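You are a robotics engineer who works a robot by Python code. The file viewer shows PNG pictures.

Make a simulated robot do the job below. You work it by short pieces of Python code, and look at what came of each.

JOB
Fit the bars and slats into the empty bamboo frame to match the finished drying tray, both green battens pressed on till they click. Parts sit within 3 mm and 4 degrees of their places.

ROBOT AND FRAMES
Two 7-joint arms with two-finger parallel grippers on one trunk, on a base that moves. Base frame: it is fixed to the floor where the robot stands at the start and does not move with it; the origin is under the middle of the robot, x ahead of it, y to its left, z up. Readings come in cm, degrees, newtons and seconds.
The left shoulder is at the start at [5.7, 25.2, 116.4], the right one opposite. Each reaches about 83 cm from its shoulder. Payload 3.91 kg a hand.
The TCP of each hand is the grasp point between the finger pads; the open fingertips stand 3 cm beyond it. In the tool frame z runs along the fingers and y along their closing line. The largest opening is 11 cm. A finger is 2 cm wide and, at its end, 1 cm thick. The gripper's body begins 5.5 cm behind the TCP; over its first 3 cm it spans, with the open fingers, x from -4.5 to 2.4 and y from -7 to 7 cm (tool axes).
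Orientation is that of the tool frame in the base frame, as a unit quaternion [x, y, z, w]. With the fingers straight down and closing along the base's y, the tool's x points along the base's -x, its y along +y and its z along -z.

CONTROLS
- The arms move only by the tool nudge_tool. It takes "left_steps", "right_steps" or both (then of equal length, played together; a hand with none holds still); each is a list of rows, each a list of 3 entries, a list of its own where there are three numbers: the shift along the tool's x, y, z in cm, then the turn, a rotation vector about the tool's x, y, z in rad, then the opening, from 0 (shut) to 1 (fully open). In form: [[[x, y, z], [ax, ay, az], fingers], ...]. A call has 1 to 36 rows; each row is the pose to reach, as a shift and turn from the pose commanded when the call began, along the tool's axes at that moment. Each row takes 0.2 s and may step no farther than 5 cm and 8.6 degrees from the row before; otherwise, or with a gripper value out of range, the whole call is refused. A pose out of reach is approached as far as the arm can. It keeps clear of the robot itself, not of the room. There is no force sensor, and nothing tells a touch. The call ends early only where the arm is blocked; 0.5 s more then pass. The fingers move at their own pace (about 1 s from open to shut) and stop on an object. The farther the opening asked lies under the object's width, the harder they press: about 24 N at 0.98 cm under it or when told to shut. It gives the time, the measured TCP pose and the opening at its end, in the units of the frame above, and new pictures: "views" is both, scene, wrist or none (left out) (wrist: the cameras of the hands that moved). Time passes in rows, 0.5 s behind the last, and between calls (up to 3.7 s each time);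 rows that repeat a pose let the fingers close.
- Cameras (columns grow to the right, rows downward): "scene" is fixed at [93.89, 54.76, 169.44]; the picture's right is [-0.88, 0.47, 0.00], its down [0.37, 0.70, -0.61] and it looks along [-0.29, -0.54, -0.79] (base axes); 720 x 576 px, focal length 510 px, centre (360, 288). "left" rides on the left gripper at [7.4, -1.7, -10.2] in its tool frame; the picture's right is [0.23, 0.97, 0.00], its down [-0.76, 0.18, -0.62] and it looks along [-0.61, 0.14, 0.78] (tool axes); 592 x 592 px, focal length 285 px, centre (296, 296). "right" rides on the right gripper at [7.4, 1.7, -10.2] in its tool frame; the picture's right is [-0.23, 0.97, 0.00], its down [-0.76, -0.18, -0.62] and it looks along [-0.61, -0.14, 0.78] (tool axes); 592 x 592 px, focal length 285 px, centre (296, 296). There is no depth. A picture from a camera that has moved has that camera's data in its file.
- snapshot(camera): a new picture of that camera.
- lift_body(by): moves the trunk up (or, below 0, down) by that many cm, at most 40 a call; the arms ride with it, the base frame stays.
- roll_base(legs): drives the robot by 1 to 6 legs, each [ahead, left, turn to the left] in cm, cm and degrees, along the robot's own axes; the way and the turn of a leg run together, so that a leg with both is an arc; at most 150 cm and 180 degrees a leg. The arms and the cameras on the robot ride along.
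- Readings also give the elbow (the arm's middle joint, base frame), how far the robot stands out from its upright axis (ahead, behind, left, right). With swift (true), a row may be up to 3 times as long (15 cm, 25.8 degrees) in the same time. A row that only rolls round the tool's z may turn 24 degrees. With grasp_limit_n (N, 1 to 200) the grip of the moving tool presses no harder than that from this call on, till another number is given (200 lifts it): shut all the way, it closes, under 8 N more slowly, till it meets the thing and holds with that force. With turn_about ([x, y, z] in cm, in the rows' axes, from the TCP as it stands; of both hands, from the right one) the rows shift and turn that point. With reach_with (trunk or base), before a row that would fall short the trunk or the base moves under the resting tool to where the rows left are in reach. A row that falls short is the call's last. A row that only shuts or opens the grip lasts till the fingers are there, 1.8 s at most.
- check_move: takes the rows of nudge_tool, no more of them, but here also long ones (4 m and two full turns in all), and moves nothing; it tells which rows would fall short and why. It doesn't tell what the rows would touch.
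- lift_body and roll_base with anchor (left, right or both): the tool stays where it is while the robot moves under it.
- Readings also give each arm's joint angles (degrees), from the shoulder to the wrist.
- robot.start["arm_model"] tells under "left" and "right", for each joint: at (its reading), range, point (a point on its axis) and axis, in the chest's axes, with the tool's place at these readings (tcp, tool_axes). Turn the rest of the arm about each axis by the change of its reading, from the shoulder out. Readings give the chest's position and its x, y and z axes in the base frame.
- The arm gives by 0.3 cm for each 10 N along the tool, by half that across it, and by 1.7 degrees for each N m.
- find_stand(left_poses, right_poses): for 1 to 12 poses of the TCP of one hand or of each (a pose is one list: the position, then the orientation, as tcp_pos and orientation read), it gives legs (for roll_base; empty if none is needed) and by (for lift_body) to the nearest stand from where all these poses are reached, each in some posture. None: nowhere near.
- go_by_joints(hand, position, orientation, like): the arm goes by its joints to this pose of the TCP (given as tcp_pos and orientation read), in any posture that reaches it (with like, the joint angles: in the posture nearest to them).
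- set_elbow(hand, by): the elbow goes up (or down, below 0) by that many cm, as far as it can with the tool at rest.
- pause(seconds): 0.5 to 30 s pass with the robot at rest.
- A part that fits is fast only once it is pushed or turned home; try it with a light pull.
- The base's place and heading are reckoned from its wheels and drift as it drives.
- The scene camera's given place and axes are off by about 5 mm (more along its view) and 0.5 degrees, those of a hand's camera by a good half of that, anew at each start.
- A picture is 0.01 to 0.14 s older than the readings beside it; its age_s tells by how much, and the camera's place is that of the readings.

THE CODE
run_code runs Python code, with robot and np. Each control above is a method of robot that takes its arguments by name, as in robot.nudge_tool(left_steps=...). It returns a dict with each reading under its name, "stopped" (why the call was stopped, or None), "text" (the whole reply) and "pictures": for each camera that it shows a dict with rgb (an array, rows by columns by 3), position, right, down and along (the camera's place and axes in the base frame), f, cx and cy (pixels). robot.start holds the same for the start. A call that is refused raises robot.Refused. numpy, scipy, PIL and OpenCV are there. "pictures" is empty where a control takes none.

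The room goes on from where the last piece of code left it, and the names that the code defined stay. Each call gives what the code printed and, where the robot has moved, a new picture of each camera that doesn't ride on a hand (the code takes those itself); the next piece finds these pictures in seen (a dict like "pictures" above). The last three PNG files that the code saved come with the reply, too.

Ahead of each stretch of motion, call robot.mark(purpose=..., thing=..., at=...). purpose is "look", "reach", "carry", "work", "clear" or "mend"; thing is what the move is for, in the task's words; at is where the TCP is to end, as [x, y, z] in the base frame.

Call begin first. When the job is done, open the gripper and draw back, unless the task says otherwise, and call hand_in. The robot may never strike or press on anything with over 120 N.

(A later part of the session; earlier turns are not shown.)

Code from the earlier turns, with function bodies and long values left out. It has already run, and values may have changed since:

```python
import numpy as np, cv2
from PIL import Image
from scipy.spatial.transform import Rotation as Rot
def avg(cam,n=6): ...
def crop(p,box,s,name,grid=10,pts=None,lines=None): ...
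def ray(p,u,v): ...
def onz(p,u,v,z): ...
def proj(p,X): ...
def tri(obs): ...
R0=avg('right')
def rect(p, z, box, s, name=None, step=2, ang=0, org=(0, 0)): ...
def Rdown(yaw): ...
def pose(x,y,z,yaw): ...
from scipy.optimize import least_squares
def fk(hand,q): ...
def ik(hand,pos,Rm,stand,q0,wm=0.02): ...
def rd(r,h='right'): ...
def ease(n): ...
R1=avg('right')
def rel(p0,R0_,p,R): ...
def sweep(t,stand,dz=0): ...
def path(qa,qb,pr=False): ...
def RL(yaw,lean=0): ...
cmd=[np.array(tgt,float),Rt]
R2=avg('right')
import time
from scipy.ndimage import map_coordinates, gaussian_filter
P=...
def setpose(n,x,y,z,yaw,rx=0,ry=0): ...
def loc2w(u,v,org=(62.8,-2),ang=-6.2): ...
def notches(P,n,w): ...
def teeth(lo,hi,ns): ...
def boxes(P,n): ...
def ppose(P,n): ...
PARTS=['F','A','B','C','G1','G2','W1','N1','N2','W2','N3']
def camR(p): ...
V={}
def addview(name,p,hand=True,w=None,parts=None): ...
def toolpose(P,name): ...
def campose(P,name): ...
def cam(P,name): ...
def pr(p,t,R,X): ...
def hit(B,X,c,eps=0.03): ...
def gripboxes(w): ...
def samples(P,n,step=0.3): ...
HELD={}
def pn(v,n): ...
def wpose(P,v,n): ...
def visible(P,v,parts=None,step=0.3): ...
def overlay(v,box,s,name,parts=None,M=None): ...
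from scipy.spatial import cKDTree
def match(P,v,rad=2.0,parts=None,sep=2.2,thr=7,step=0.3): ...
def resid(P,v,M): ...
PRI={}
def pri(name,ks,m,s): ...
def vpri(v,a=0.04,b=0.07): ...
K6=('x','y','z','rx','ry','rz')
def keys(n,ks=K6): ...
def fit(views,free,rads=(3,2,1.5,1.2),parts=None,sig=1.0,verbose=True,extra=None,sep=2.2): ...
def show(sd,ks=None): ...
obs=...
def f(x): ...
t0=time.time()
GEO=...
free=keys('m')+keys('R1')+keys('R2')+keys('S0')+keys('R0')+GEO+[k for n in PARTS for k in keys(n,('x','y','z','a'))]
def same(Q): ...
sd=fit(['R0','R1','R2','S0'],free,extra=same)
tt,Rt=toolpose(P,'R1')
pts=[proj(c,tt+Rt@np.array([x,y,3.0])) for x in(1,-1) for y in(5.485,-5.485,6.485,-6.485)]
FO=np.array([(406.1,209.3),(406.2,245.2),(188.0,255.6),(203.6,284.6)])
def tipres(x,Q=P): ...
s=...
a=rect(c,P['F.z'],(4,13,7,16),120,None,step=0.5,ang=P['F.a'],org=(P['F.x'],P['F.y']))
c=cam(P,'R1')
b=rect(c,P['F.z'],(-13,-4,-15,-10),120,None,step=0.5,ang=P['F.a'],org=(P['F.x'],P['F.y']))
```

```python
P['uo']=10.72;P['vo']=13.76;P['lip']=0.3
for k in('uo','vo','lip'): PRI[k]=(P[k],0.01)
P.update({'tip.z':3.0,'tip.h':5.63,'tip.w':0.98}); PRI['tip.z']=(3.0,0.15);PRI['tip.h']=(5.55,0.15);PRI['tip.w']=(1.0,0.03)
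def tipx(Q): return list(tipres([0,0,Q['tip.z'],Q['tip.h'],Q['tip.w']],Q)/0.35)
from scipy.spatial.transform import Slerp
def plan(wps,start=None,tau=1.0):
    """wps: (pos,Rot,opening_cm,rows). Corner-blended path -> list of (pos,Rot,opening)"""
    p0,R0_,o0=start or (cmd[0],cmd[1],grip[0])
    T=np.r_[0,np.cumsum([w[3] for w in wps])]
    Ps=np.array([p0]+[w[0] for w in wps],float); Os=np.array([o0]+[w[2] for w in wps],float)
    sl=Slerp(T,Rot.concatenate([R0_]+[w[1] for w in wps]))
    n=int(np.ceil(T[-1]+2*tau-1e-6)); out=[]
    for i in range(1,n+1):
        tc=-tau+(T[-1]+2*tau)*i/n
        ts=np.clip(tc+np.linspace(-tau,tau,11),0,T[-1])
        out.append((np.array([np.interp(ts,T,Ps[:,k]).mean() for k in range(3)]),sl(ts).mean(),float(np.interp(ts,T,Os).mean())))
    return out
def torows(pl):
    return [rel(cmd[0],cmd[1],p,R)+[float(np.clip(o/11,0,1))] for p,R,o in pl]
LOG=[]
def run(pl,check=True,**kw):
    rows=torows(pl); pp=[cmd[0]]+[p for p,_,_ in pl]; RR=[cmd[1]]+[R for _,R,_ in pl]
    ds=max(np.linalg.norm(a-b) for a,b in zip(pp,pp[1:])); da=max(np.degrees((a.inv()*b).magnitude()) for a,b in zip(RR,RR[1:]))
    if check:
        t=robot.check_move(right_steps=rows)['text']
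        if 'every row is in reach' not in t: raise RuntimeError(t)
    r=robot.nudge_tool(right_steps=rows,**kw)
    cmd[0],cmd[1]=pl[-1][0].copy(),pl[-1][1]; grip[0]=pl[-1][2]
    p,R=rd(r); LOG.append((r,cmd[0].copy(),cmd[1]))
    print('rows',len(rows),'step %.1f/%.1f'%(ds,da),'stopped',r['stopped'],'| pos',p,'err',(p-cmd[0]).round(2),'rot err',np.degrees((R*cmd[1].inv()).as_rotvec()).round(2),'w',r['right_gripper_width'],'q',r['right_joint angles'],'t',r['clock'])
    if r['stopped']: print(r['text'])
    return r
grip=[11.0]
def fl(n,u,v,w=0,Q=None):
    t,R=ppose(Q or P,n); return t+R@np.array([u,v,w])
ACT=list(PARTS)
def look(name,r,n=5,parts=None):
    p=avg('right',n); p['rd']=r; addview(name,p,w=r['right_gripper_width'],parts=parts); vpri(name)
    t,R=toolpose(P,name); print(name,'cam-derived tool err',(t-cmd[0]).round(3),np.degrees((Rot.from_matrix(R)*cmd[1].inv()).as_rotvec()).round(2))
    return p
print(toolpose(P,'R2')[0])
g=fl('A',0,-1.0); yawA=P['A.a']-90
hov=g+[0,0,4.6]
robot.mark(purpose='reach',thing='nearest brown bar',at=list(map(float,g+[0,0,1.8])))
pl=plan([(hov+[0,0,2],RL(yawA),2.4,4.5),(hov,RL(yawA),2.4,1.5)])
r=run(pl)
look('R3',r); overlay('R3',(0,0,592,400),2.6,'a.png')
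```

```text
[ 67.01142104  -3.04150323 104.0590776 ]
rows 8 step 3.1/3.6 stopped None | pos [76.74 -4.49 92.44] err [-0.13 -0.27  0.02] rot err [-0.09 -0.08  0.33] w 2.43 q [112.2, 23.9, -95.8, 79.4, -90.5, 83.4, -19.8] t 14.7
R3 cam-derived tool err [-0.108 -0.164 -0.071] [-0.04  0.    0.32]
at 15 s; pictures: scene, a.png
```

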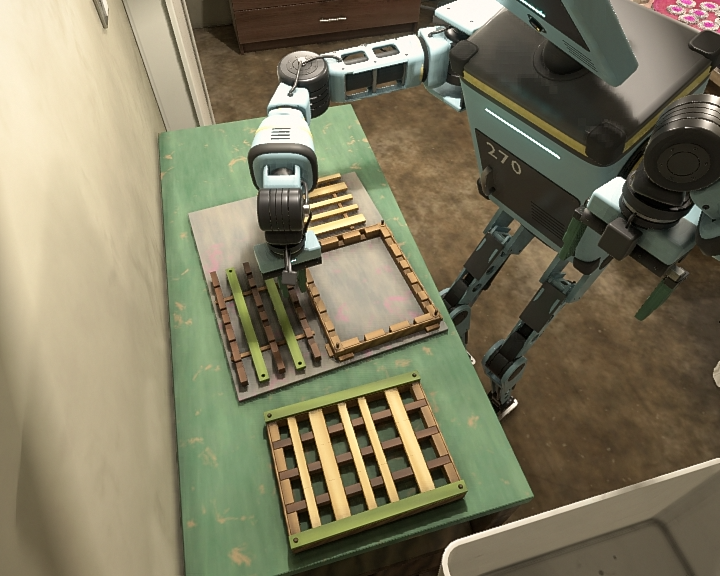

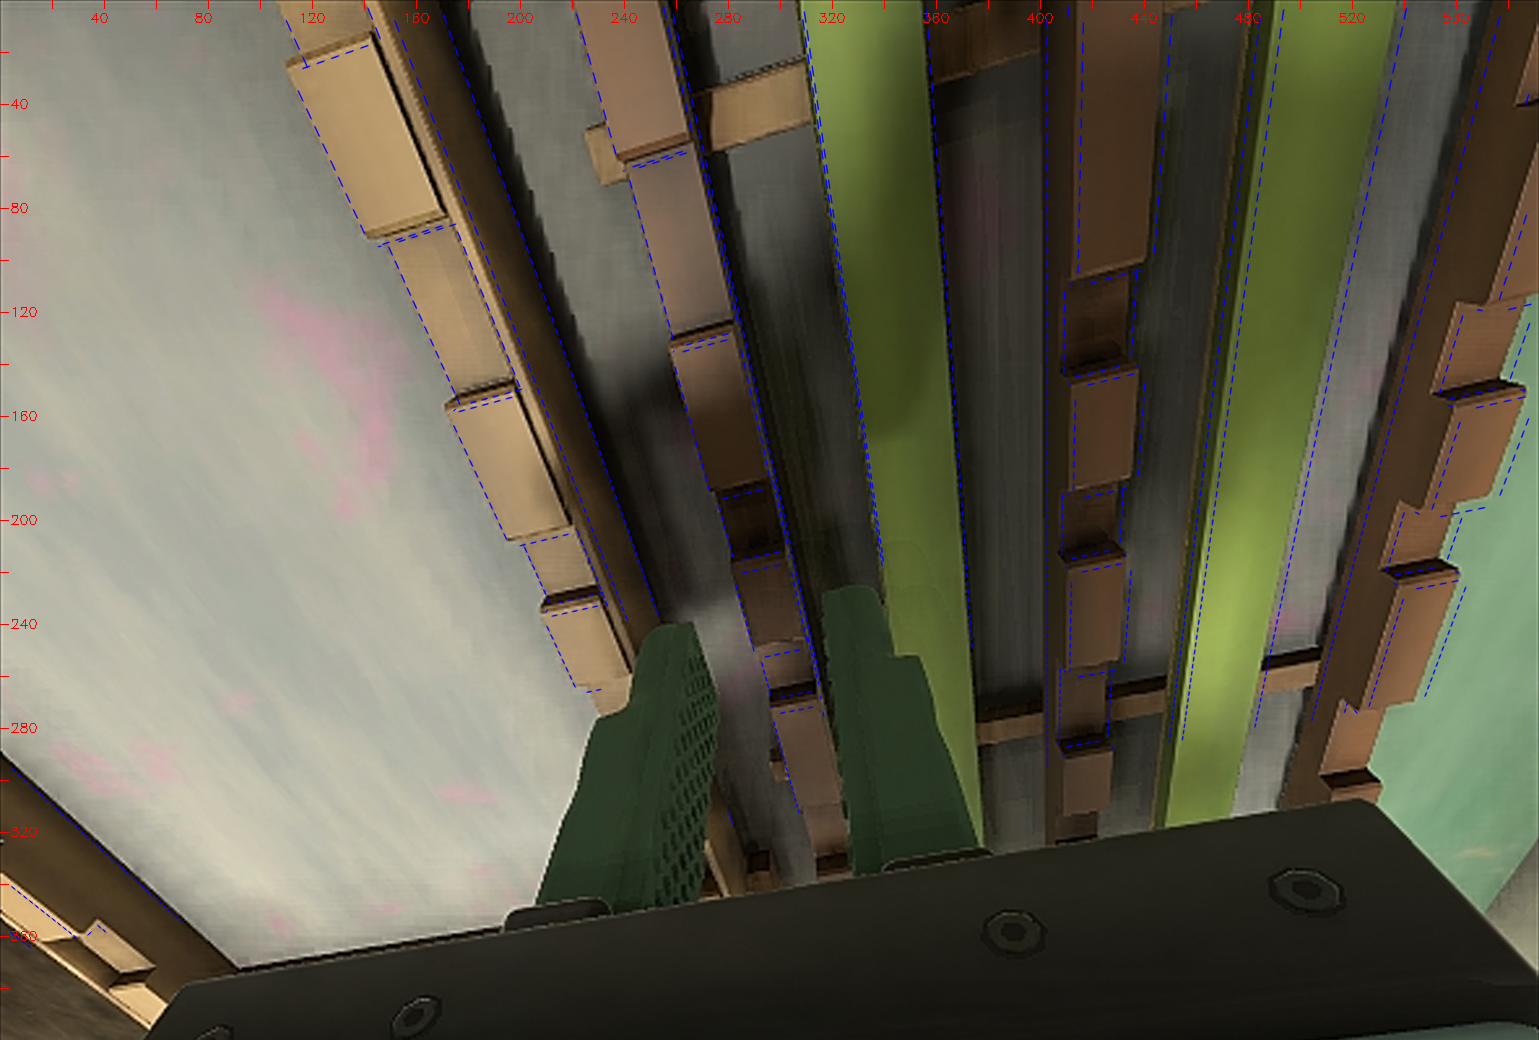

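```python
for v in('R1','R2','R3'): vpri(v,0.07,0.08)
sd=fit(['R3'],keys('R3'),rads=(5,4,2.5,1.5),sig=0.3,sep=3); show(sd)
GEO2=[k for k in GEO if k not in('uo','vo','st','tl')]
free=keys('m')+keys('R1')+keys('R2')+keys('R3')+keys('S0')+keys('R0')+GEO2+['tip.z','tip.h','tip.w']+[k for n in PARTS for k in keys(n,('x','y','z','a'))]
sd=fit(['R0','R1','R2','R3','S0'],free,rads=(1.5,1.2),extra=lambda Q:same(Q)+tipx(Q)); show(sd)
print(np.round(tipx(P),2)*.35)
c=cam(P,'R3'); tt,Rt=toolpose(P,'R3'); h=P['tip.h']-5.5+1.2
pts=[proj(c,tt+Rt@np.array([x*P['tip.w'],y*h,P['tip.z']])) for x in(1,-1) for y in(1,-1)]
print(np.round(pts,1))
g2=dict(V['R3']['p']); g2['rgb']=(255*(g2['rgb']/255.)**0.6).astype(np.uint8)
crop(g2,(230,210,350,300),12,'a.png',grid=5,pts=pts); overlay('R3',(0,0,592,400),2.6,'b.png')
```

```text
R3 {'F': (161, 0.23), 'A': (64, 0.34), 'B': (149, 0.2), 'C': (127, 0.1), 'G1': (39, 0.35), 'G2': (140, 0.18)}
R3.x 0.028(0.002); R3.y -0.088(0.004); R3.z 0.175(0.002); R3.rx -0.209(0.025); R3.ry -0.039(0.009); R3.rz -0.040(0.011)
R0 {'F': (305, 0.16), 'W1': (36, 0.19), 'N1': (114, 0.16), 'N2': (118, 0.15), 'W2': (41, 0.1), 'N3': (42, 0.08)}
R1 {'F': (615, 0.27), 'A': (111, 0.16), 'B': (119, 0.18), 'G1': (59, 0.18), 'G2': (32, 0.45), 'W1': (144, 0.08), 'N1': (97, 0.19), 'N2': (72, 0.13), 'W2': (75, 0.11), 'N3': (72, 0.08)}
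R2 {'F': (658, 0.15), 'A': (167, 0.16), 'B': (159, 0.17), 'C': (160, 0.16), 'G1': (151, 0.21), 'G2': (183, 0.18)}
R3 {'F': (152, 0.37), 'A': (84, 0.17), 'B': (148, 0.19), 'C': (124, 0.09), 'G1': (39, 0.12), 'G2': (138, 0.14)}
S0 {'F': (537, 0.13), 'A': (71, 0.14), 'B': (131, 0.13), 'C': (210, 0.14), 'G1': (273, 0.1), 'G2': (273, 0.07), 'W1': (72, 0.08), 'N1': (69, 0.06), 'N2': (79, 0.09), 'W2': (99, 0.1), 'N3': (116, 0.1)}
m.x -0.171(0.059); m.y 0.035(0.026); m.z -0.034(0.140); m.rx 0.095(0.056); m.ry 0.198(0.073); m.rz -0.193(0.086); R1.x -0.019(0.061); R1.y -0.020(0.054); R1.z -0.027(0.039); R1.rx -0.006(0.062); R1.ry 0.028(0.070); R1.rz -0.013(0.056); R2.x -0.032(0.049); R2.y 0.026(0.049); R2.z -0.061(0.041); R2.rx 0.034(0.065); R2.ry 0.052(0.061); R2.rz -0.018(0.052); R3.x 0.044(0.048); R3.y -0.005(0.052); R3.z 0.051(0.042); R3.rx -0.013(0.068); R3.ry -0.047(0.057); R3.rz 0.020(0.057); S0.x 0.206(0.240); S0.y 0.866(0.155); S0.z 0.396(0.247); S0.rx 0.226(0.109); S0.ry 0.352(0.127); S0.rz 0.438(0.112); R0.x 0.188(0.095); R0.y -0.246(0.092); R0.z 0.011(0.036); R0.rx 0.015(0.060); R0.ry -0.023(0.066); R0.rz -0.099(0.111); ui 9.268(0.009); vi 12.299(0.009); H 2.552(0.018); ds 0.673(0.029); db 1.810(0.042); bp 5.236(0.018); bnw 1.360(0.029); s0 9.716(0.016); s1 5.490(0.021); s2 0.795(0.021); s3 -2.831(0.024); s4 -8.350(0.030); nn 1.616(0.026); nw 2.599(0.036); bl 13.556(0.049); bw 1.205(0.007); bh 1.759(0.016); bds 0.696(0.013); bnn 1.543(0.021); bnw2 2.581(0.039); sl 10.523(0.068); sn 1.323(0.024); sw 2.389(0.025); tw 1.786(0.008); tt 0.690(0.017); tip.z 3.040(0.123); tip.h 5.665(0.042); tip.w 0.985(0.012); F.x 62.888(0.045); F.y -1.689(0.055); F.z 87.709(0.147); F.a -5.972(0.097); A.x 76.995(0.045); A.y -3.147(0.059); A.z 87.662(0.149); A.a -5.974(0.109); B.x 83.896(0.048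); B.y -3.897(0.063); B.z 87.660(0.150); B.a 173.997(0.114); C.x 90.808(0.054); C.y -4.584(0.068); C.z 87.664(0.150); C.a -6.001(0.123); G1.x 80.489(0.049); G1.y -3.092(0.156); G1.z 86.736(0.152); G1.a -5.992(0.118); G2.x 87.405(0.055); G2.y -3.848(0.215); G2.z 86.739(0.152); G2.a -5.984(0.112); W1.x 63.771(0.100); W1.y -20.025(0.056); W1.z 86.682(0.160); W1.a -5.870(0.158); N1.x 63.416(0.134); N1.y -24.035(0.060); N1.z 86.685(0.160); N1.a -6.017(0.167); N2.x 62.978(0.138); N2.y -27.730(0.062); N2.z 86.684(0.161); N2.a -5.913(0.180); W2.x 62.595(0.110); W2.y -31.808(0.066); W2.z 86.684(0.161); W2.a -5.955(0.186); N3.x 62.145(0.142); N3.y -35.826(0.071); N3.z 86.680(0.162); N3.a -5.871(0.185)
[ 0.147  -0.154  -0.217  -0.0875  0.063   0.119   0.028   0.189 ]
[[317.6 228.1]
 [265.2 239.3]
 [324.2 261.1]
 [275.6 270.7]]
at 15 s; pictures: a.png, b.png
```

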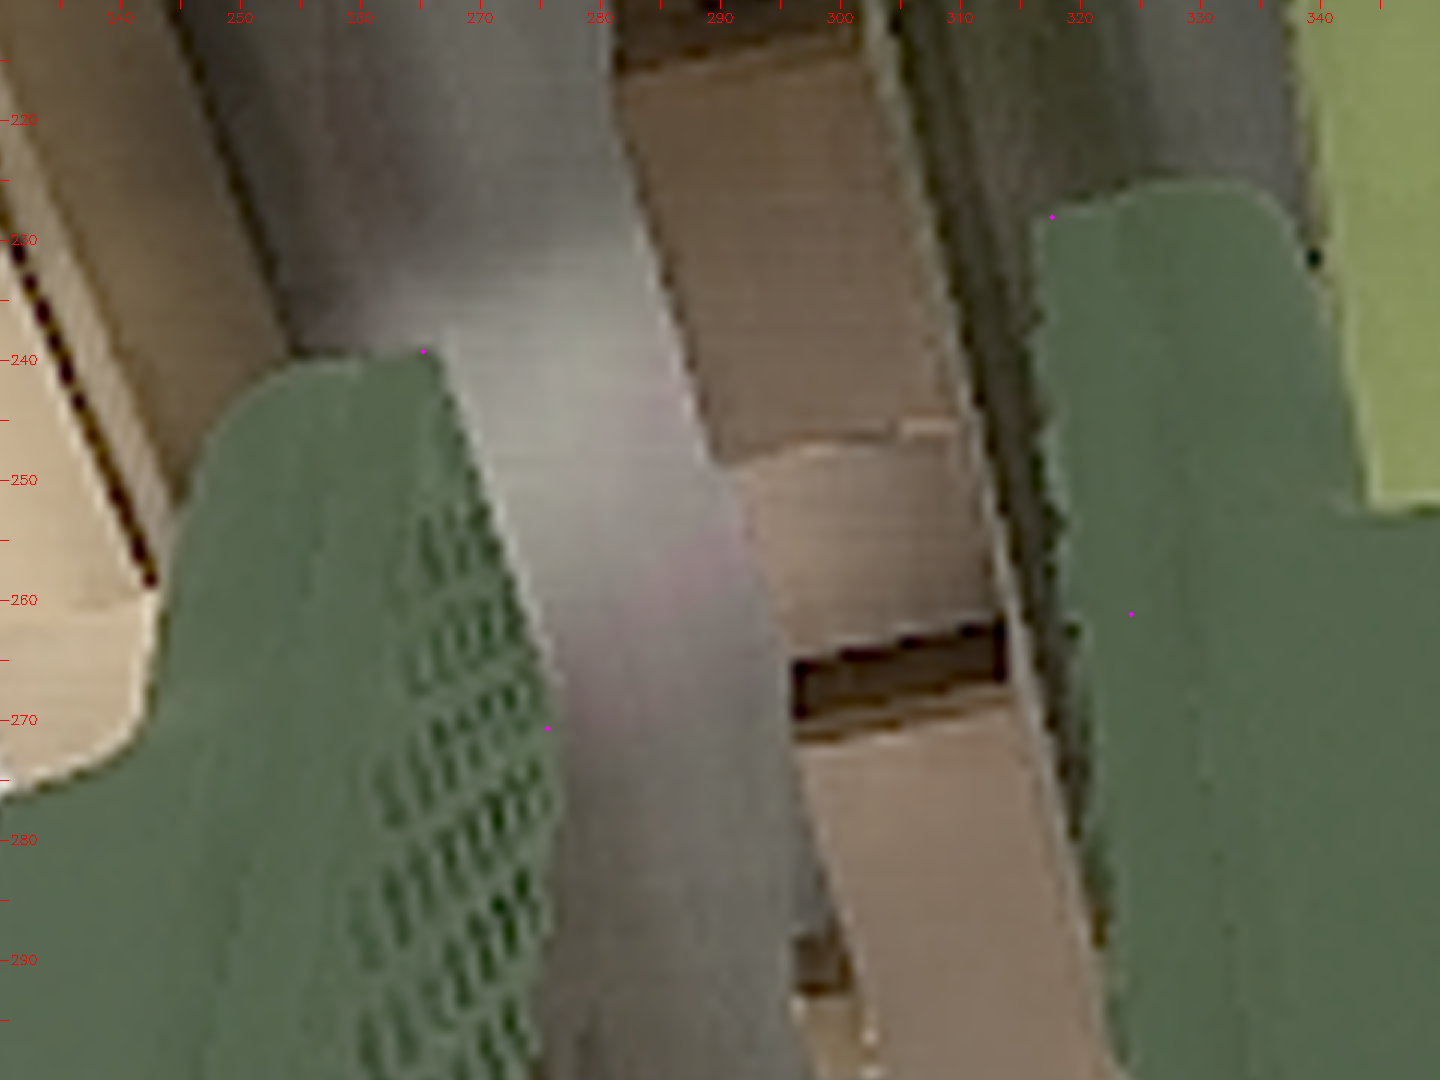

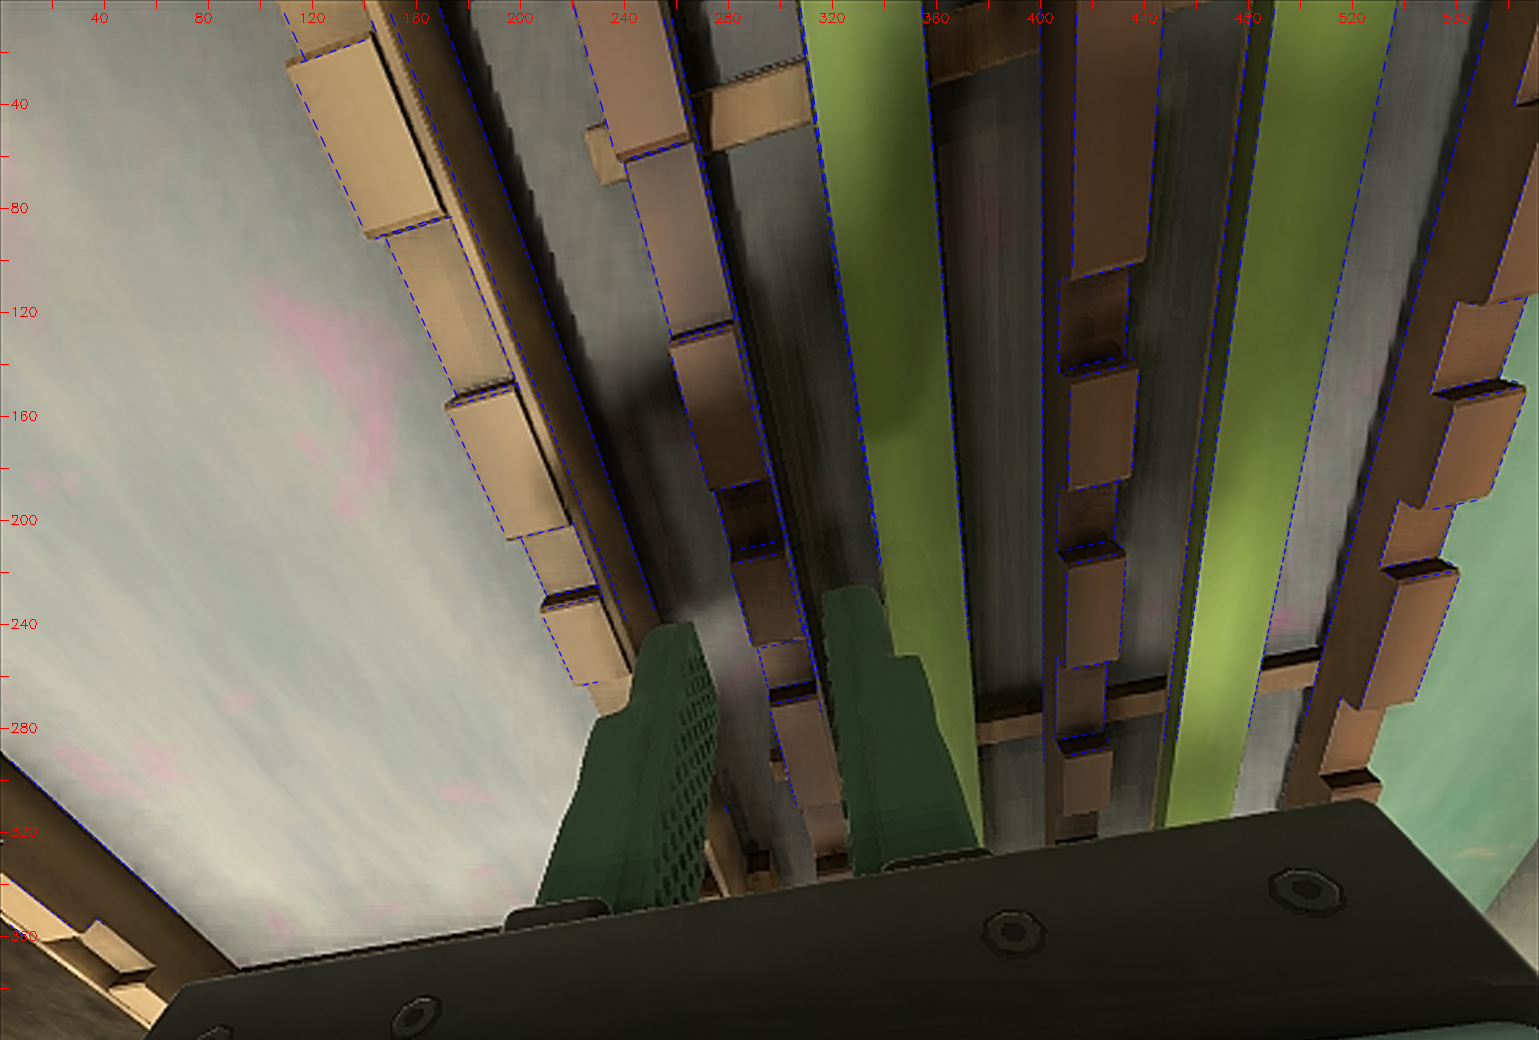

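```python
P['tip.d']=0.07; PRI['tip.d']=(0.05,0.1)
def tipx(Q):
    e=list(tipres([0,0,Q['tip.z'],5.49+Q['tip.d'],Q['tip.w']],Q)/0.4)
    c=cam(Q,'R3'); tt,Rt=toolpose(Q,'R3'); h=1.205+Q['tip.d']
    X=np.array([[Q['tip.w'],h,Q['tip.z']],[Q['tip.w'],-h,Q['tip.z']]])
    return e+list(((proj(c,tt+X@Rt.T)-[(316.1,228.3),(266.5,238.7)])/0.5).ravel())
free=[k for k in free if k!='tip.h']+['tip.d']
sd=fit(['R0','R1','R2','R3','S0'],free,rads=(1.2,),extra=lambda Q:same(Q)+tipx(Q),verbose=False); show(sd,keys('m')+keys('R1')+keys('R2')+keys('R3')+['tip.z','tip.d','tip.w']+keys('F',('x','y','z','a'))+keys('A',('x','y','z','a'))); print(np.round(tipx(P),1))
OFF=[np.zeros(3),Rot.identity()]
def setoff(v):
    t,R=toolpose(P,v); OFF[0]=t-cmd[0]; OFF[1]=Rot.from_matrix(R)*cmd[1].inv(); print('offset',OFF[0].round(3),np.degrees(OFF[1].as_rotvec()).round(2))
def W(p,R,o,n): return (np.array(p,float)-OFF[0],OFF[1].inv()*R,o,n)
setoff('R3')
```

```text
m.x -0.287(0.035); m.y 0.014(0.022); m.z 0.106(0.127); m.rx 0.109(0.056); m.ry 0.244(0.072); m.rz -0.197(0.091); R1.x -0.097(0.054); R1.y -0.051(0.052); R1.z -0.010(0.039); R1.rx -0.032(0.062); R1.ry 0.057(0.069); R1.rz 0.007(0.055); R2.x 0.005(0.047); R2.y 0.017(0.049); R2.z -0.068(0.041); R2.rx 0.023(0.065); R2.ry 0.041(0.061); R2.rz -0.021(0.051); R3.x 0.087(0.046); R3.y 0.037(0.049); R3.z 0.021(0.042); R3.rx -0.015(0.068); R3.ry -0.054(0.057); R3.rz 0.015(0.057); tip.z 2.990(0.121); tip.d 0.085(0.020); tip.w 0.974(0.010); F.x 62.897(0.045); F.y -1.747(0.049); F.z 87.535(0.132); F.a -5.958(0.100); A.x 77.003(0.045); A.y -3.200(0.054); A.z 87.481(0.134); A.a -5.979(0.113)
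[-0.  -0.4 -0.9  0.1  0.3  0.1  0.3  0.6  0.8 -0.1 -0.6  0.5]
offset [-0.021 -0.127 -0.05 ] [-0.06 -0.05  0.33]
at 15 s; pictures: none, as the robot has not moved
```

```python
g=fl('A',0,-1.0,-1.2+3.0); Rg=RL(P['A.a']-90)
robot.mark(purpose='reach',thing='nearest brown bar',at=list(map(float,g)))
pl=plan([W(g,Rg,2.4,3)],tau=0.5)
pl+=[(pl[-1][0],pl[-1][1],2.4),(pl[-1][0],pl[-1][1],0.0)]
r=run(pl)
look('R4',r)
stock=[n for n in PARTS if n!='A']
sd=fit(['R4'],keys('R4'),rads=(5,3,1.5),parts=stock,sig=0.5,sep=3); show(sd); setoff('R4')
def hold(n,v,name):
    t,R=ppose(P,n); tt,Rt=toolpose(P,v); e=Rot.from_matrix(Rt.T@R).as_euler('xyz',degrees=True)
    setpose(name,*(Rt.T@(t-tt)),e[2],e[0],e[1]); HELD[(v,n)]=name
    print(name,[round(P[k],3) for k in keys(name,('x','y','z','rx','ry','a'))])
hold('A','R4','A@')
sd=fit(['R4'],keys('A@',('x','y','z','rx','ry','a')),rads=(3,2,1.2),parts=['A']); show(sd)
overlay('R4',(0,0,592,400),2.6,'a.png')
```

```text
rows 6 step 1.0/0.0 stopped None | pos [76.83 -4.08 89.34] err [-0.09 -0.01  0.01] rot err [-0.14  0.04  0.31] w 1.12 q [109.4, 22.8, -96.8, 77.4, -92.4, 80.7, -20.4] t 16.3
R4 cam-derived tool err [ 0.063 -0.072 -0.109] [-0.15 -0.05  0.36]
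R4 {'F': (102, 0.56), 'B': (119, 0.21), 'C': (31, 0.11), 'G1': (45, 0.15), 'G2': (106, 0.15)}
R4.x -0.009(0.003); R4.y 0.090(0.007); R4.z -0.048(0.005); R4.rx -0.013(0.043); R4.ry 0.010(0.025); R4.rz -0.017(0.024)
offset [ 0.053  0.017 -0.157] [-0.16 -0.04  0.34]
A@ [0.852, -0.059, 1.691, -179.896, -0.004, 90.01]
R4 {'A': (84, 0.15)}
A@.x 0.851(0.017); A@.y -0.042(0.020); A@.z 1.802(0.078); A@.rx -180.937(0.906); A@.ry 0.704(0.484); A@.a 89.712(0.170)
at 16 s; pictures: scene, a.png
```

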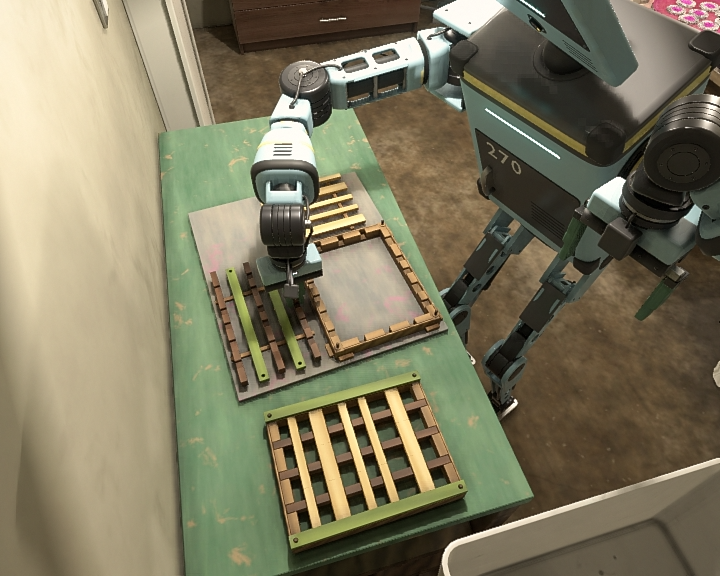

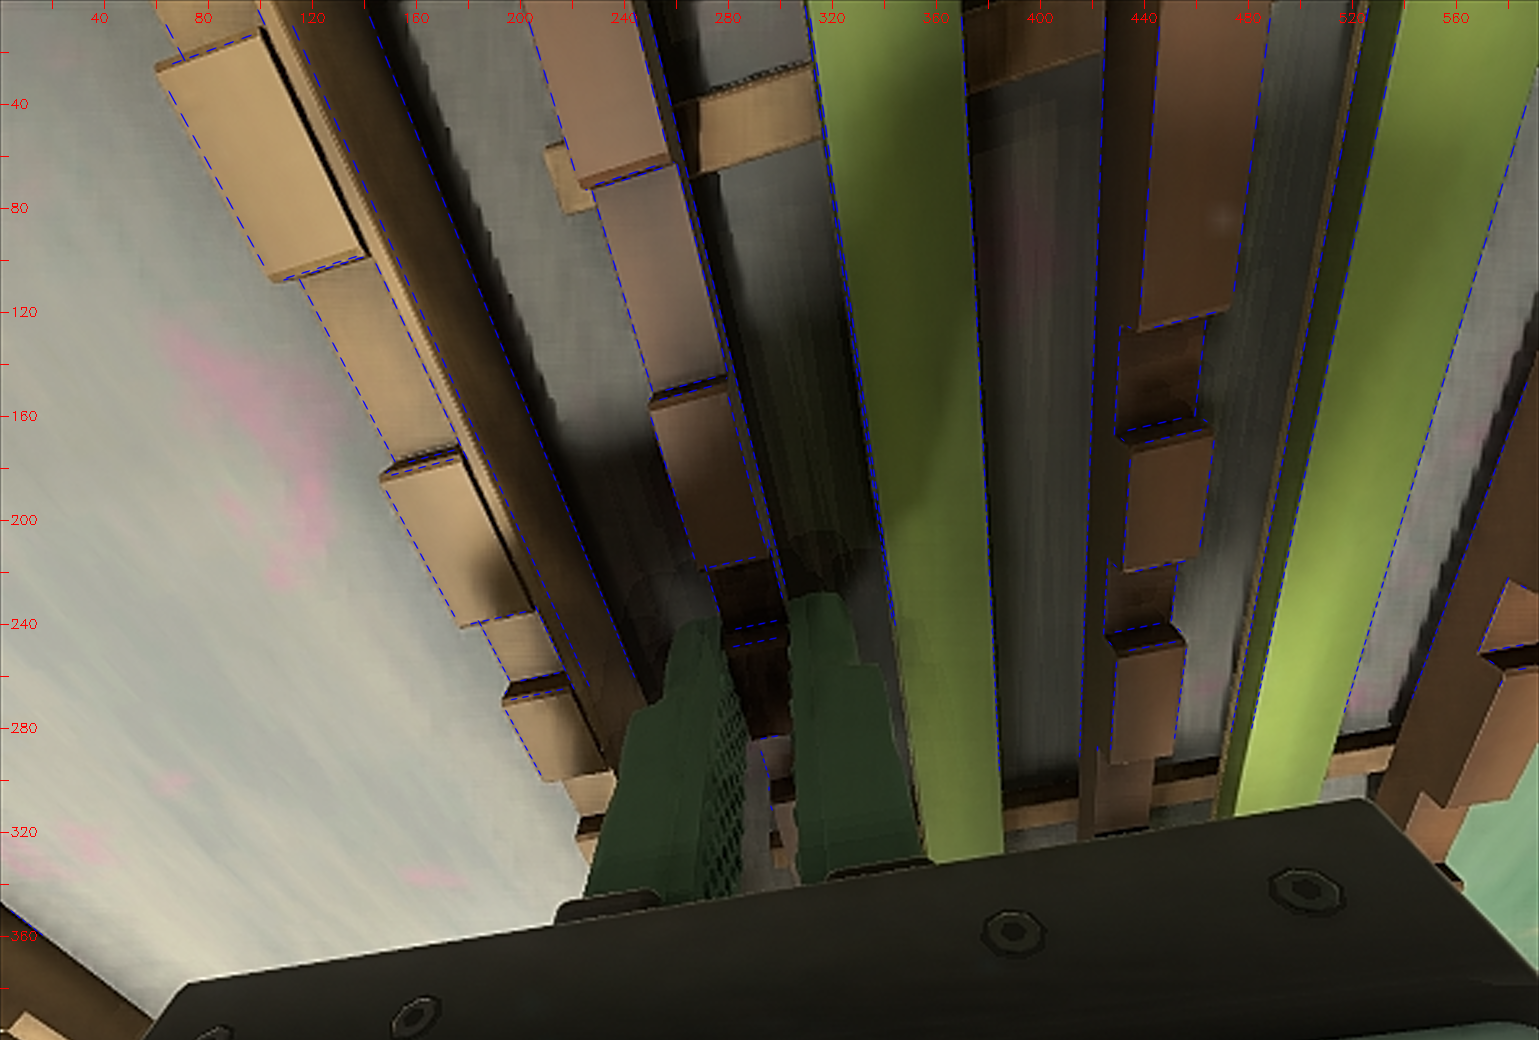

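```python
P['ch']=0.12
def boxes(P,n,tags=False):
    B=[];T=[];ch=P['ch']
    def add(b,t=-1): B.append(b);T.append(t)
    def toothrow(c,lo,hi,ns,d,along):
        for t in teeth(lo,hi,ns):
            t2=(t[0]+(ch if t[0]>lo else 0),t[1]-(ch if t[1]<hi else 0))
            if along==1: add([*c,*t,-d,-ch]); add([*c,*t2,-ch,0],0)
            else: add([*t,*c,-d,-ch]); add([*t2,*c,-ch,0],1)
    if n=='F':
        for s in (-1,1):
            u=sorted((s*P['ui'],s*P['uo'])); v=sorted((s*P['vi'],s*P['vo']))
            add([*u,-P['vo'],P['vo'],-P['H'],-P['ds']])
            toothrow(u,-P['vo'],P['vo'],notches(P,P['nn'],P['nw']),P['ds'],1)
            add([-P['ui'],P['ui'],*v,-P['H'],-P['db']])
            toothrow(v,-P['ui'],P['ui'],[(k*P['bp']-P['bnw']/2,k*P['bp']+P['bnw']/2) for k in(-1,0,1)],P['db'],0)
            add([*sorted((s*P['uo'],s*(P['uo']+P['lip']))),-P['vo']-P['lip'],P['vo']+P['lip'],-P['H'],0],9)
            add([-P['uo'],P['uo'],*sorted((s*P['vo'],s*(P['vo']+P['lip']))),-P['H'],0],9)
    elif n in 'ABC':
        h=P['bw']/2
        add([-h,h,-P['bl'],P['bl'],-P['bh'],-P['bds']])
        toothrow((-h,h),-P['bl'],P['bl'],notches(P,P['bnn'],P['bnw2']),P['bds'],1)
    elif n[0]=='G': add([-P['tw']/2,P['tw']/2,-P['tl'],P['tl'],-P['tt'],0])
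    else:
        w=P['sw'] if n[0]=='W' else P['sn']; add([-P['sl'],P['sl'],-w/2,w/2,-P['st'],0])
    B=np.array(B).reshape(-1,3,2)
    return (B,np.array(T)) if tags else B
_samples=samples
def samples(P,n,step=0.3):
    bi,fr,ax=_samples(P,n,step); B,T=boxes(P,n,True)
    k=(T[bi]!=ax)
    if n in 'ABC':
        X=B[bi,:,0]+fr*(B[bi,:,1]-B[bi,:,0]); k|=(np.abs(X[:,1])>P['bl']-0.01)&(fr[:,2]==1)
    if n=='F':
        X=B[bi,:,0]+fr*(B[bi,:,1]-B[bi,:,0])
        k&=(T[bi]!=9)&(np.abs(X[:,0])<P['uo']-0.02)&(np.abs(X[:,1])<P['vo']-0.02)
    return bi[k],fr[k],ax[k]
for k in('nn','bnn'): P[k]=1.55
for k in('nw','bnw2'): P[k]=2.55
P['bnw']=1.35; PRI['ch']=(0.12,0.03); PRI['nn']=PRI['bnn']=(1.55,.1)
del HELD[('R4','A')]
free=keys('m')+sum([keys(v) for v in('R0','R1','R2','R3','R4','S0')],[])+GEO2+['ch','tip.z','tip.d','tip.w']+[k for n in PARTS for k in keys(n,('x','y','z','a'))]
vpri('R4',0.07,0.08)
V['R4']['parts']=stock
sd=fit(['R0','R1','R2','R3','R4','S0'],free,rads=(1.5,1.2),extra=lambda Q:same(Q)+tipx(Q)); show(sd,keys('m')+GEO2+['ch','tip.z','tip.d','tip.w']+[k for n in PARTS for k in keys(n,('x','y','z','a'))])
V['R4']['parts']=None
setoff('R4'); hold('A','R4','A@')
H6=('x','y','z','rx','ry','a')
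def hpri(name,sp=0.05,sr=0.3):
    for k,s in zip(H6,(0.2,0.1,sp,sr,sr,0.5)): PRI[name+'.'+k]=(P[name+'.'+k],s)
hpri('A@',0.03,0.2)
sd=fit(['R4'],keys('A@',H6),rads=(2,1.2),parts=['A']); show(sd)
```

```text
R0 {'F': (119, 0.13), 'W1': (36, 0.19), 'N1': (113, 0.17), 'N2': (117, 0.14), 'W2': (41, 0.07), 'N3': (42, 0.08)}
R1 {'F': (375, 0.14), 'A': (114, 0.15), 'B': (113, 0.2), 'G1': (79, 0.19), 'G2': (34, 0.4), 'W1': (142, 0.07), 'N1': (84, 0.17), 'N2': (71, 0.12), 'W2': (74, 0.1), 'N3': (71, 0.09)}
R2 {'F': (399, 0.07), 'A': (159, 0.16), 'B': (154, 0.19), 'C': (155, 0.17), 'G1': (147, 0.22), 'G2': (178, 0.21)}
R3 {'F': (79, 0.13), 'A': (86, 0.14), 'B': (149, 0.19), 'C': (123, 0.08), 'G1': (38, 0.11), 'G2': (138, 0.14)}
R4 {'F': (48, 0.17), 'B': (116, 0.16), 'C': (31, 0.04), 'G1': (45, 0.08), 'G2': (104, 0.11)}
S0 {'F': (353, 0.1), 'A': (73, 0.1), 'B': (120, 0.12), 'C': (202, 0.14), 'G1': (273, 0.09), 'G2': (273, 0.07), 'W1': (71, 0.06), 'N1': (68, 0.07), 'N2': (82, 0.1), 'W2': (100, 0.09), 'N3': (116, 0.1)}
m.x -0.292(0.037); m.y 0.028(0.022); m.z 0.105(0.126); m.rx 0.172(0.057); m.ry 0.194(0.071); m.rz -0.184(0.090); ui 9.234(0.019); vi 12.238(0.025); H 2.553(0.019); ds 0.696(0.024); db 1.803(0.043); bp 5.212(0.018); bnw 1.357(0.025); s0 9.697(0.026); s1 5.498(0.022); s2 0.796(0.019); s3 -2.820(0.023); s4 -8.341(0.035); nn 1.585(0.023); nw 2.533(0.024); bl 13.529(0.054); bw 1.201(0.007); bh 1.764(0.014); bds 0.700(0.012); bnn 1.535(0.015); bnw2 2.555(0.043); sl 10.496(0.070); sn 1.328(0.025); sw 2.383(0.025); tw 1.787(0.008); tt 0.698(0.013); ch 0.104(0.018); tip.z 2.954(0.121); tip.d 0.077(0.021); tip.w 0.973(0.010); F.x 62.905(0.041); F.y -1.797(0.047); F.z 87.692(0.135); F.a -5.968(0.100); A.x 76.983(0.041); A.y -3.275(0.049); A.z 87.583(0.137); A.a -5.947(0.112); B.x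 83.868(0.049); B.y -4.022(0.055); B.z 87.582(0.137); B.a 174.026(0.112); C.x 90.760(0.063); C.y -4.708(0.058); C.z 87.582(0.137); C.a -5.987(0.125); G1.x 80.474(0.046); G1.y -3.168(0.167); G1.z 86.658(0.139); G1.a -5.973(0.113); G2.x 87.373(0.058); G2.y -3.926(0.212); G2.z 86.660(0.139); G2.a -5.973(0.113); W1.x 63.791(0.099); W1.y -20.059(0.052); W1.z 86.647(0.150); W1.a -5.860(0.160); N1.x 63.442(0.133); N1.y -24.048(0.059); N1.z 86.650(0.150); N1.a -5.970(0.172); N2.x 63.008(0.137); N2.y -27.737(0.064); N2.z 86.648(0.151); N2.a -5.890(0.182); W2.x 62.630(0.109); W2.y -31.806(0.070); W2.z 86.648(0.151); W2.a -5.946(0.188); N3.x 62.185(0.141); N3.y -35.812(0.078); N3.z 86.644(0.152); N3.a -5.857(0.188)
offset [ 0.029 -0.025 -0.084] [-0.15 -0.03  0.35]
A@ [0.819, -0.051, 1.662, -179.907, 0.007, 89.989]
R4 {'A': (83, 0.17)}
A@.x 0.834(0.017); A@.y -0.016(0.015); A@.z 1.662(0.028); A@.rx -179.918(0.196); A@.ry 0.048(0.185); A@.a 89.840(0.146)
at 16 s; pictures: none, as the robot has not moved
```

```python
def toolfor(pos,yaw,h):
    th,Rh=ppose(P,h); Rp=Rot.from_euler('z',yaw,degrees=True).as_matrix()
    Rt=Rp@Rh.T; return np.array(pos)-Rt@th,Rot.from_matrix(Rt)
def seatz(n): return P['bh']-P['db'] if n in 'ABC' else 0.0
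p1,R1_=toolfor(fl('F',P['bp'],0,P['bh']+0.5),P['F.a'],'A@')
now=cmd[0]+OFF[0]; Rn=OFF[1]*cmd[1]
up=now+[0,0,5.2]
robot.mark(purpose='carry',thing='brown bar to the far notches of the frame',at=list(map(float,p1-[0,0,2.3])))
pl=plan([W(up,Rn,0,3),W([p1[0],p1[1],up[2]],R1_,0,4),W(p1,R1_,0,2.5)],tau=0.8)
r=run(pl)
def hoverlook(v,n,r,h,ref=None):
    look(v,r); HELD[(v,n)]=h
    ref=ref or [m for m in PARTS if m!=n]
    sd=fit([v],keys(v),rads=(5,3,1.5,1.2),parts=ref,sig=0.7,sep=2.5); show(sd); setoff(v)
    sd=fit([v],keys(h,H6),rads=(2,1.2),parts=[n],sig=0.7); show(sd)
    return report(v,n)
def report(v,n):
    t,R=wpose(P,v,n); tf,Rf=ppose(P,'F'); l=Rf.T@(t-tf); e=Rot.from_matrix(Rf.T@R).as_euler('xyz',degrees=True)
    print(n,'in frame: u,v,w',l.round(3),'rx,ry,yaw',e.round(2)); return l,e
hoverlook('R5','A',r,'A@'); print('target u',P['bp'])
overlay('R5',(0,0,592,400),2.6,'a.png')
```

```text
rows 12 step 2.1/0.0 stopped None | pos [67.93 -3.22 91.67] err [-0.06 -0.08 -0.03] rot err [ 0.02  0.15 -0.17] w 1.12 q [111.6, 28.1, -96.9, 99.9, -93.2, 82.4, -2.9] t 19.1
R5 cam-derived tool err [ 0.056 -0.094 -0.053] [0.03 0.21 0.1 ]
R5 {'F': (180, 0.15), 'B': (32, 0.17), 'G1': (121, 0.15)}
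R5.x -0.041(0.010); R5.y -0.038(0.012); R5.z -0.006(0.005); R5.rx -0.051(0.047); R5.ry -0.013(0.036); R5.rz -0.041(0.033)
offset [ 0.014 -0.133 -0.059] [-0.02  0.2   0.05]
R5 {'A': (84, 0.12)}
A@.x 0.826(0.014); A@.y -0.017(0.009); A@.z 1.665(0.025); A@.rx -179.923(0.191); A@.ry 0.030(0.178); A@.a 89.828(0.090)
A in frame: u,v,w [ 5.205 -0.113  2.288] rx,ry,yaw [ 0.1   0.26 -0.29]
target u 5.212343894870812
at 19 s; pictures: scene, a.png
```

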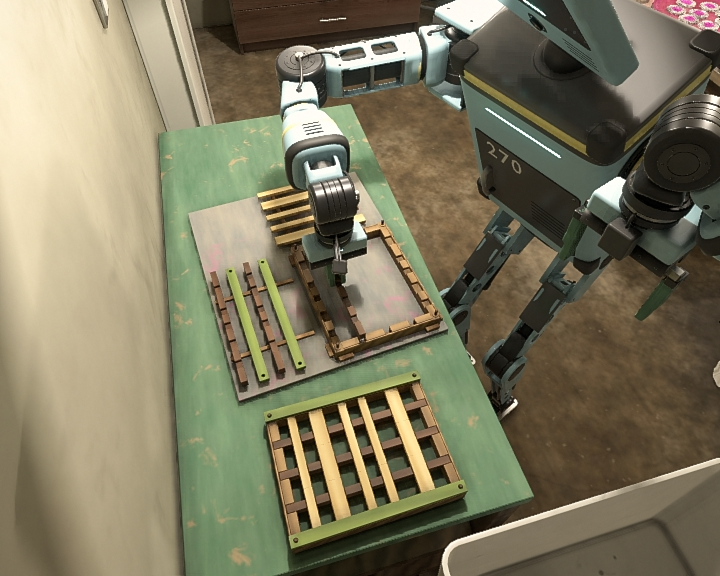

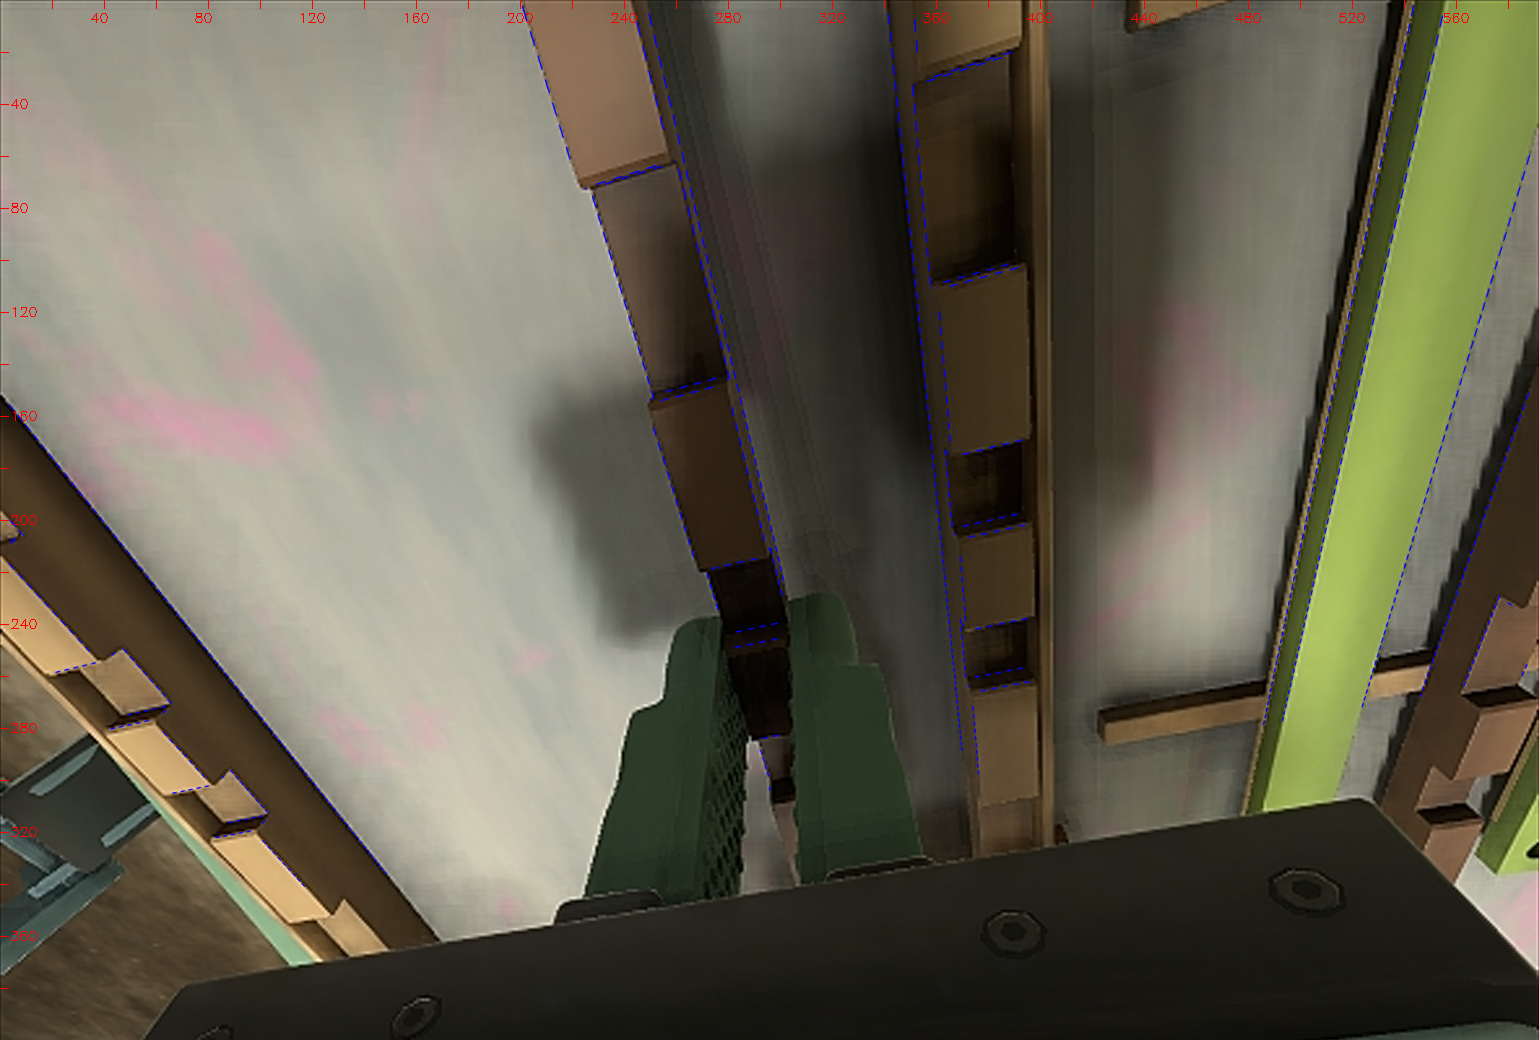

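```python
p2,R2_=toolfor(fl('F',P['bp'],0,P['bh']+0.2),P['F.a'],'A@'); p3,_=toolfor(fl('F',P['bp'],0,seatz('A')-0.03),P['F.a'],'A@')
pl=plan([W(p2,R2_,0,1.5),W(p3,R2_,0,4)],tau=0.5)
r=run(pl)
hoverlook('R6','A',r,'A@')
overlay('R6',(0,0,592,400),2.6,'a.png')
S=avg('scene'); crop(S,(280,200,460,380),6,'b.png')
```

```text
rows 7 step 0.5/0.2 stopped None | pos [67.98 -3.15 89.38] err [-0.02 -0.12  0.03] rot err [0.05 0.   0.03] w 1.12 q [109.5, 27.4, -98.1, 98.9, -95.6, 80.6, -3.2] t 20.8
R6 cam-derived tool err [-0.047 -0.093  0.082] [-0.03  0.15  0.27]
R6 {'F': (164, 0.16), 'B': (2, 0.47), 'G1': (79, 0.15)}
R6.x 0.054(0.008); R6.y -0.001(0.007); R6.z -0.092(0.005); R6.rx -0.020(0.054); R6.ry -0.018(0.032); R6.rz -0.054(0.032)
offset [ 0.007 -0.094 -0.01 ] [-0.05  0.14  0.21]
R6 {'A': (84, 0.1)}
A@.x 0.824(0.014); A@.y -0.015(0.010); A@.z 1.663(0.026); A@.rx -179.907(0.192); A@.ry 0.055(0.176); A@.a 89.849(0.092)
A in frame: u,v,w [ 5.203  0.035 -0.019] rx,ry,yaw [-0.01 -0.09  0.14]
at 21 s; pictures: scene, a.png, b.png
```

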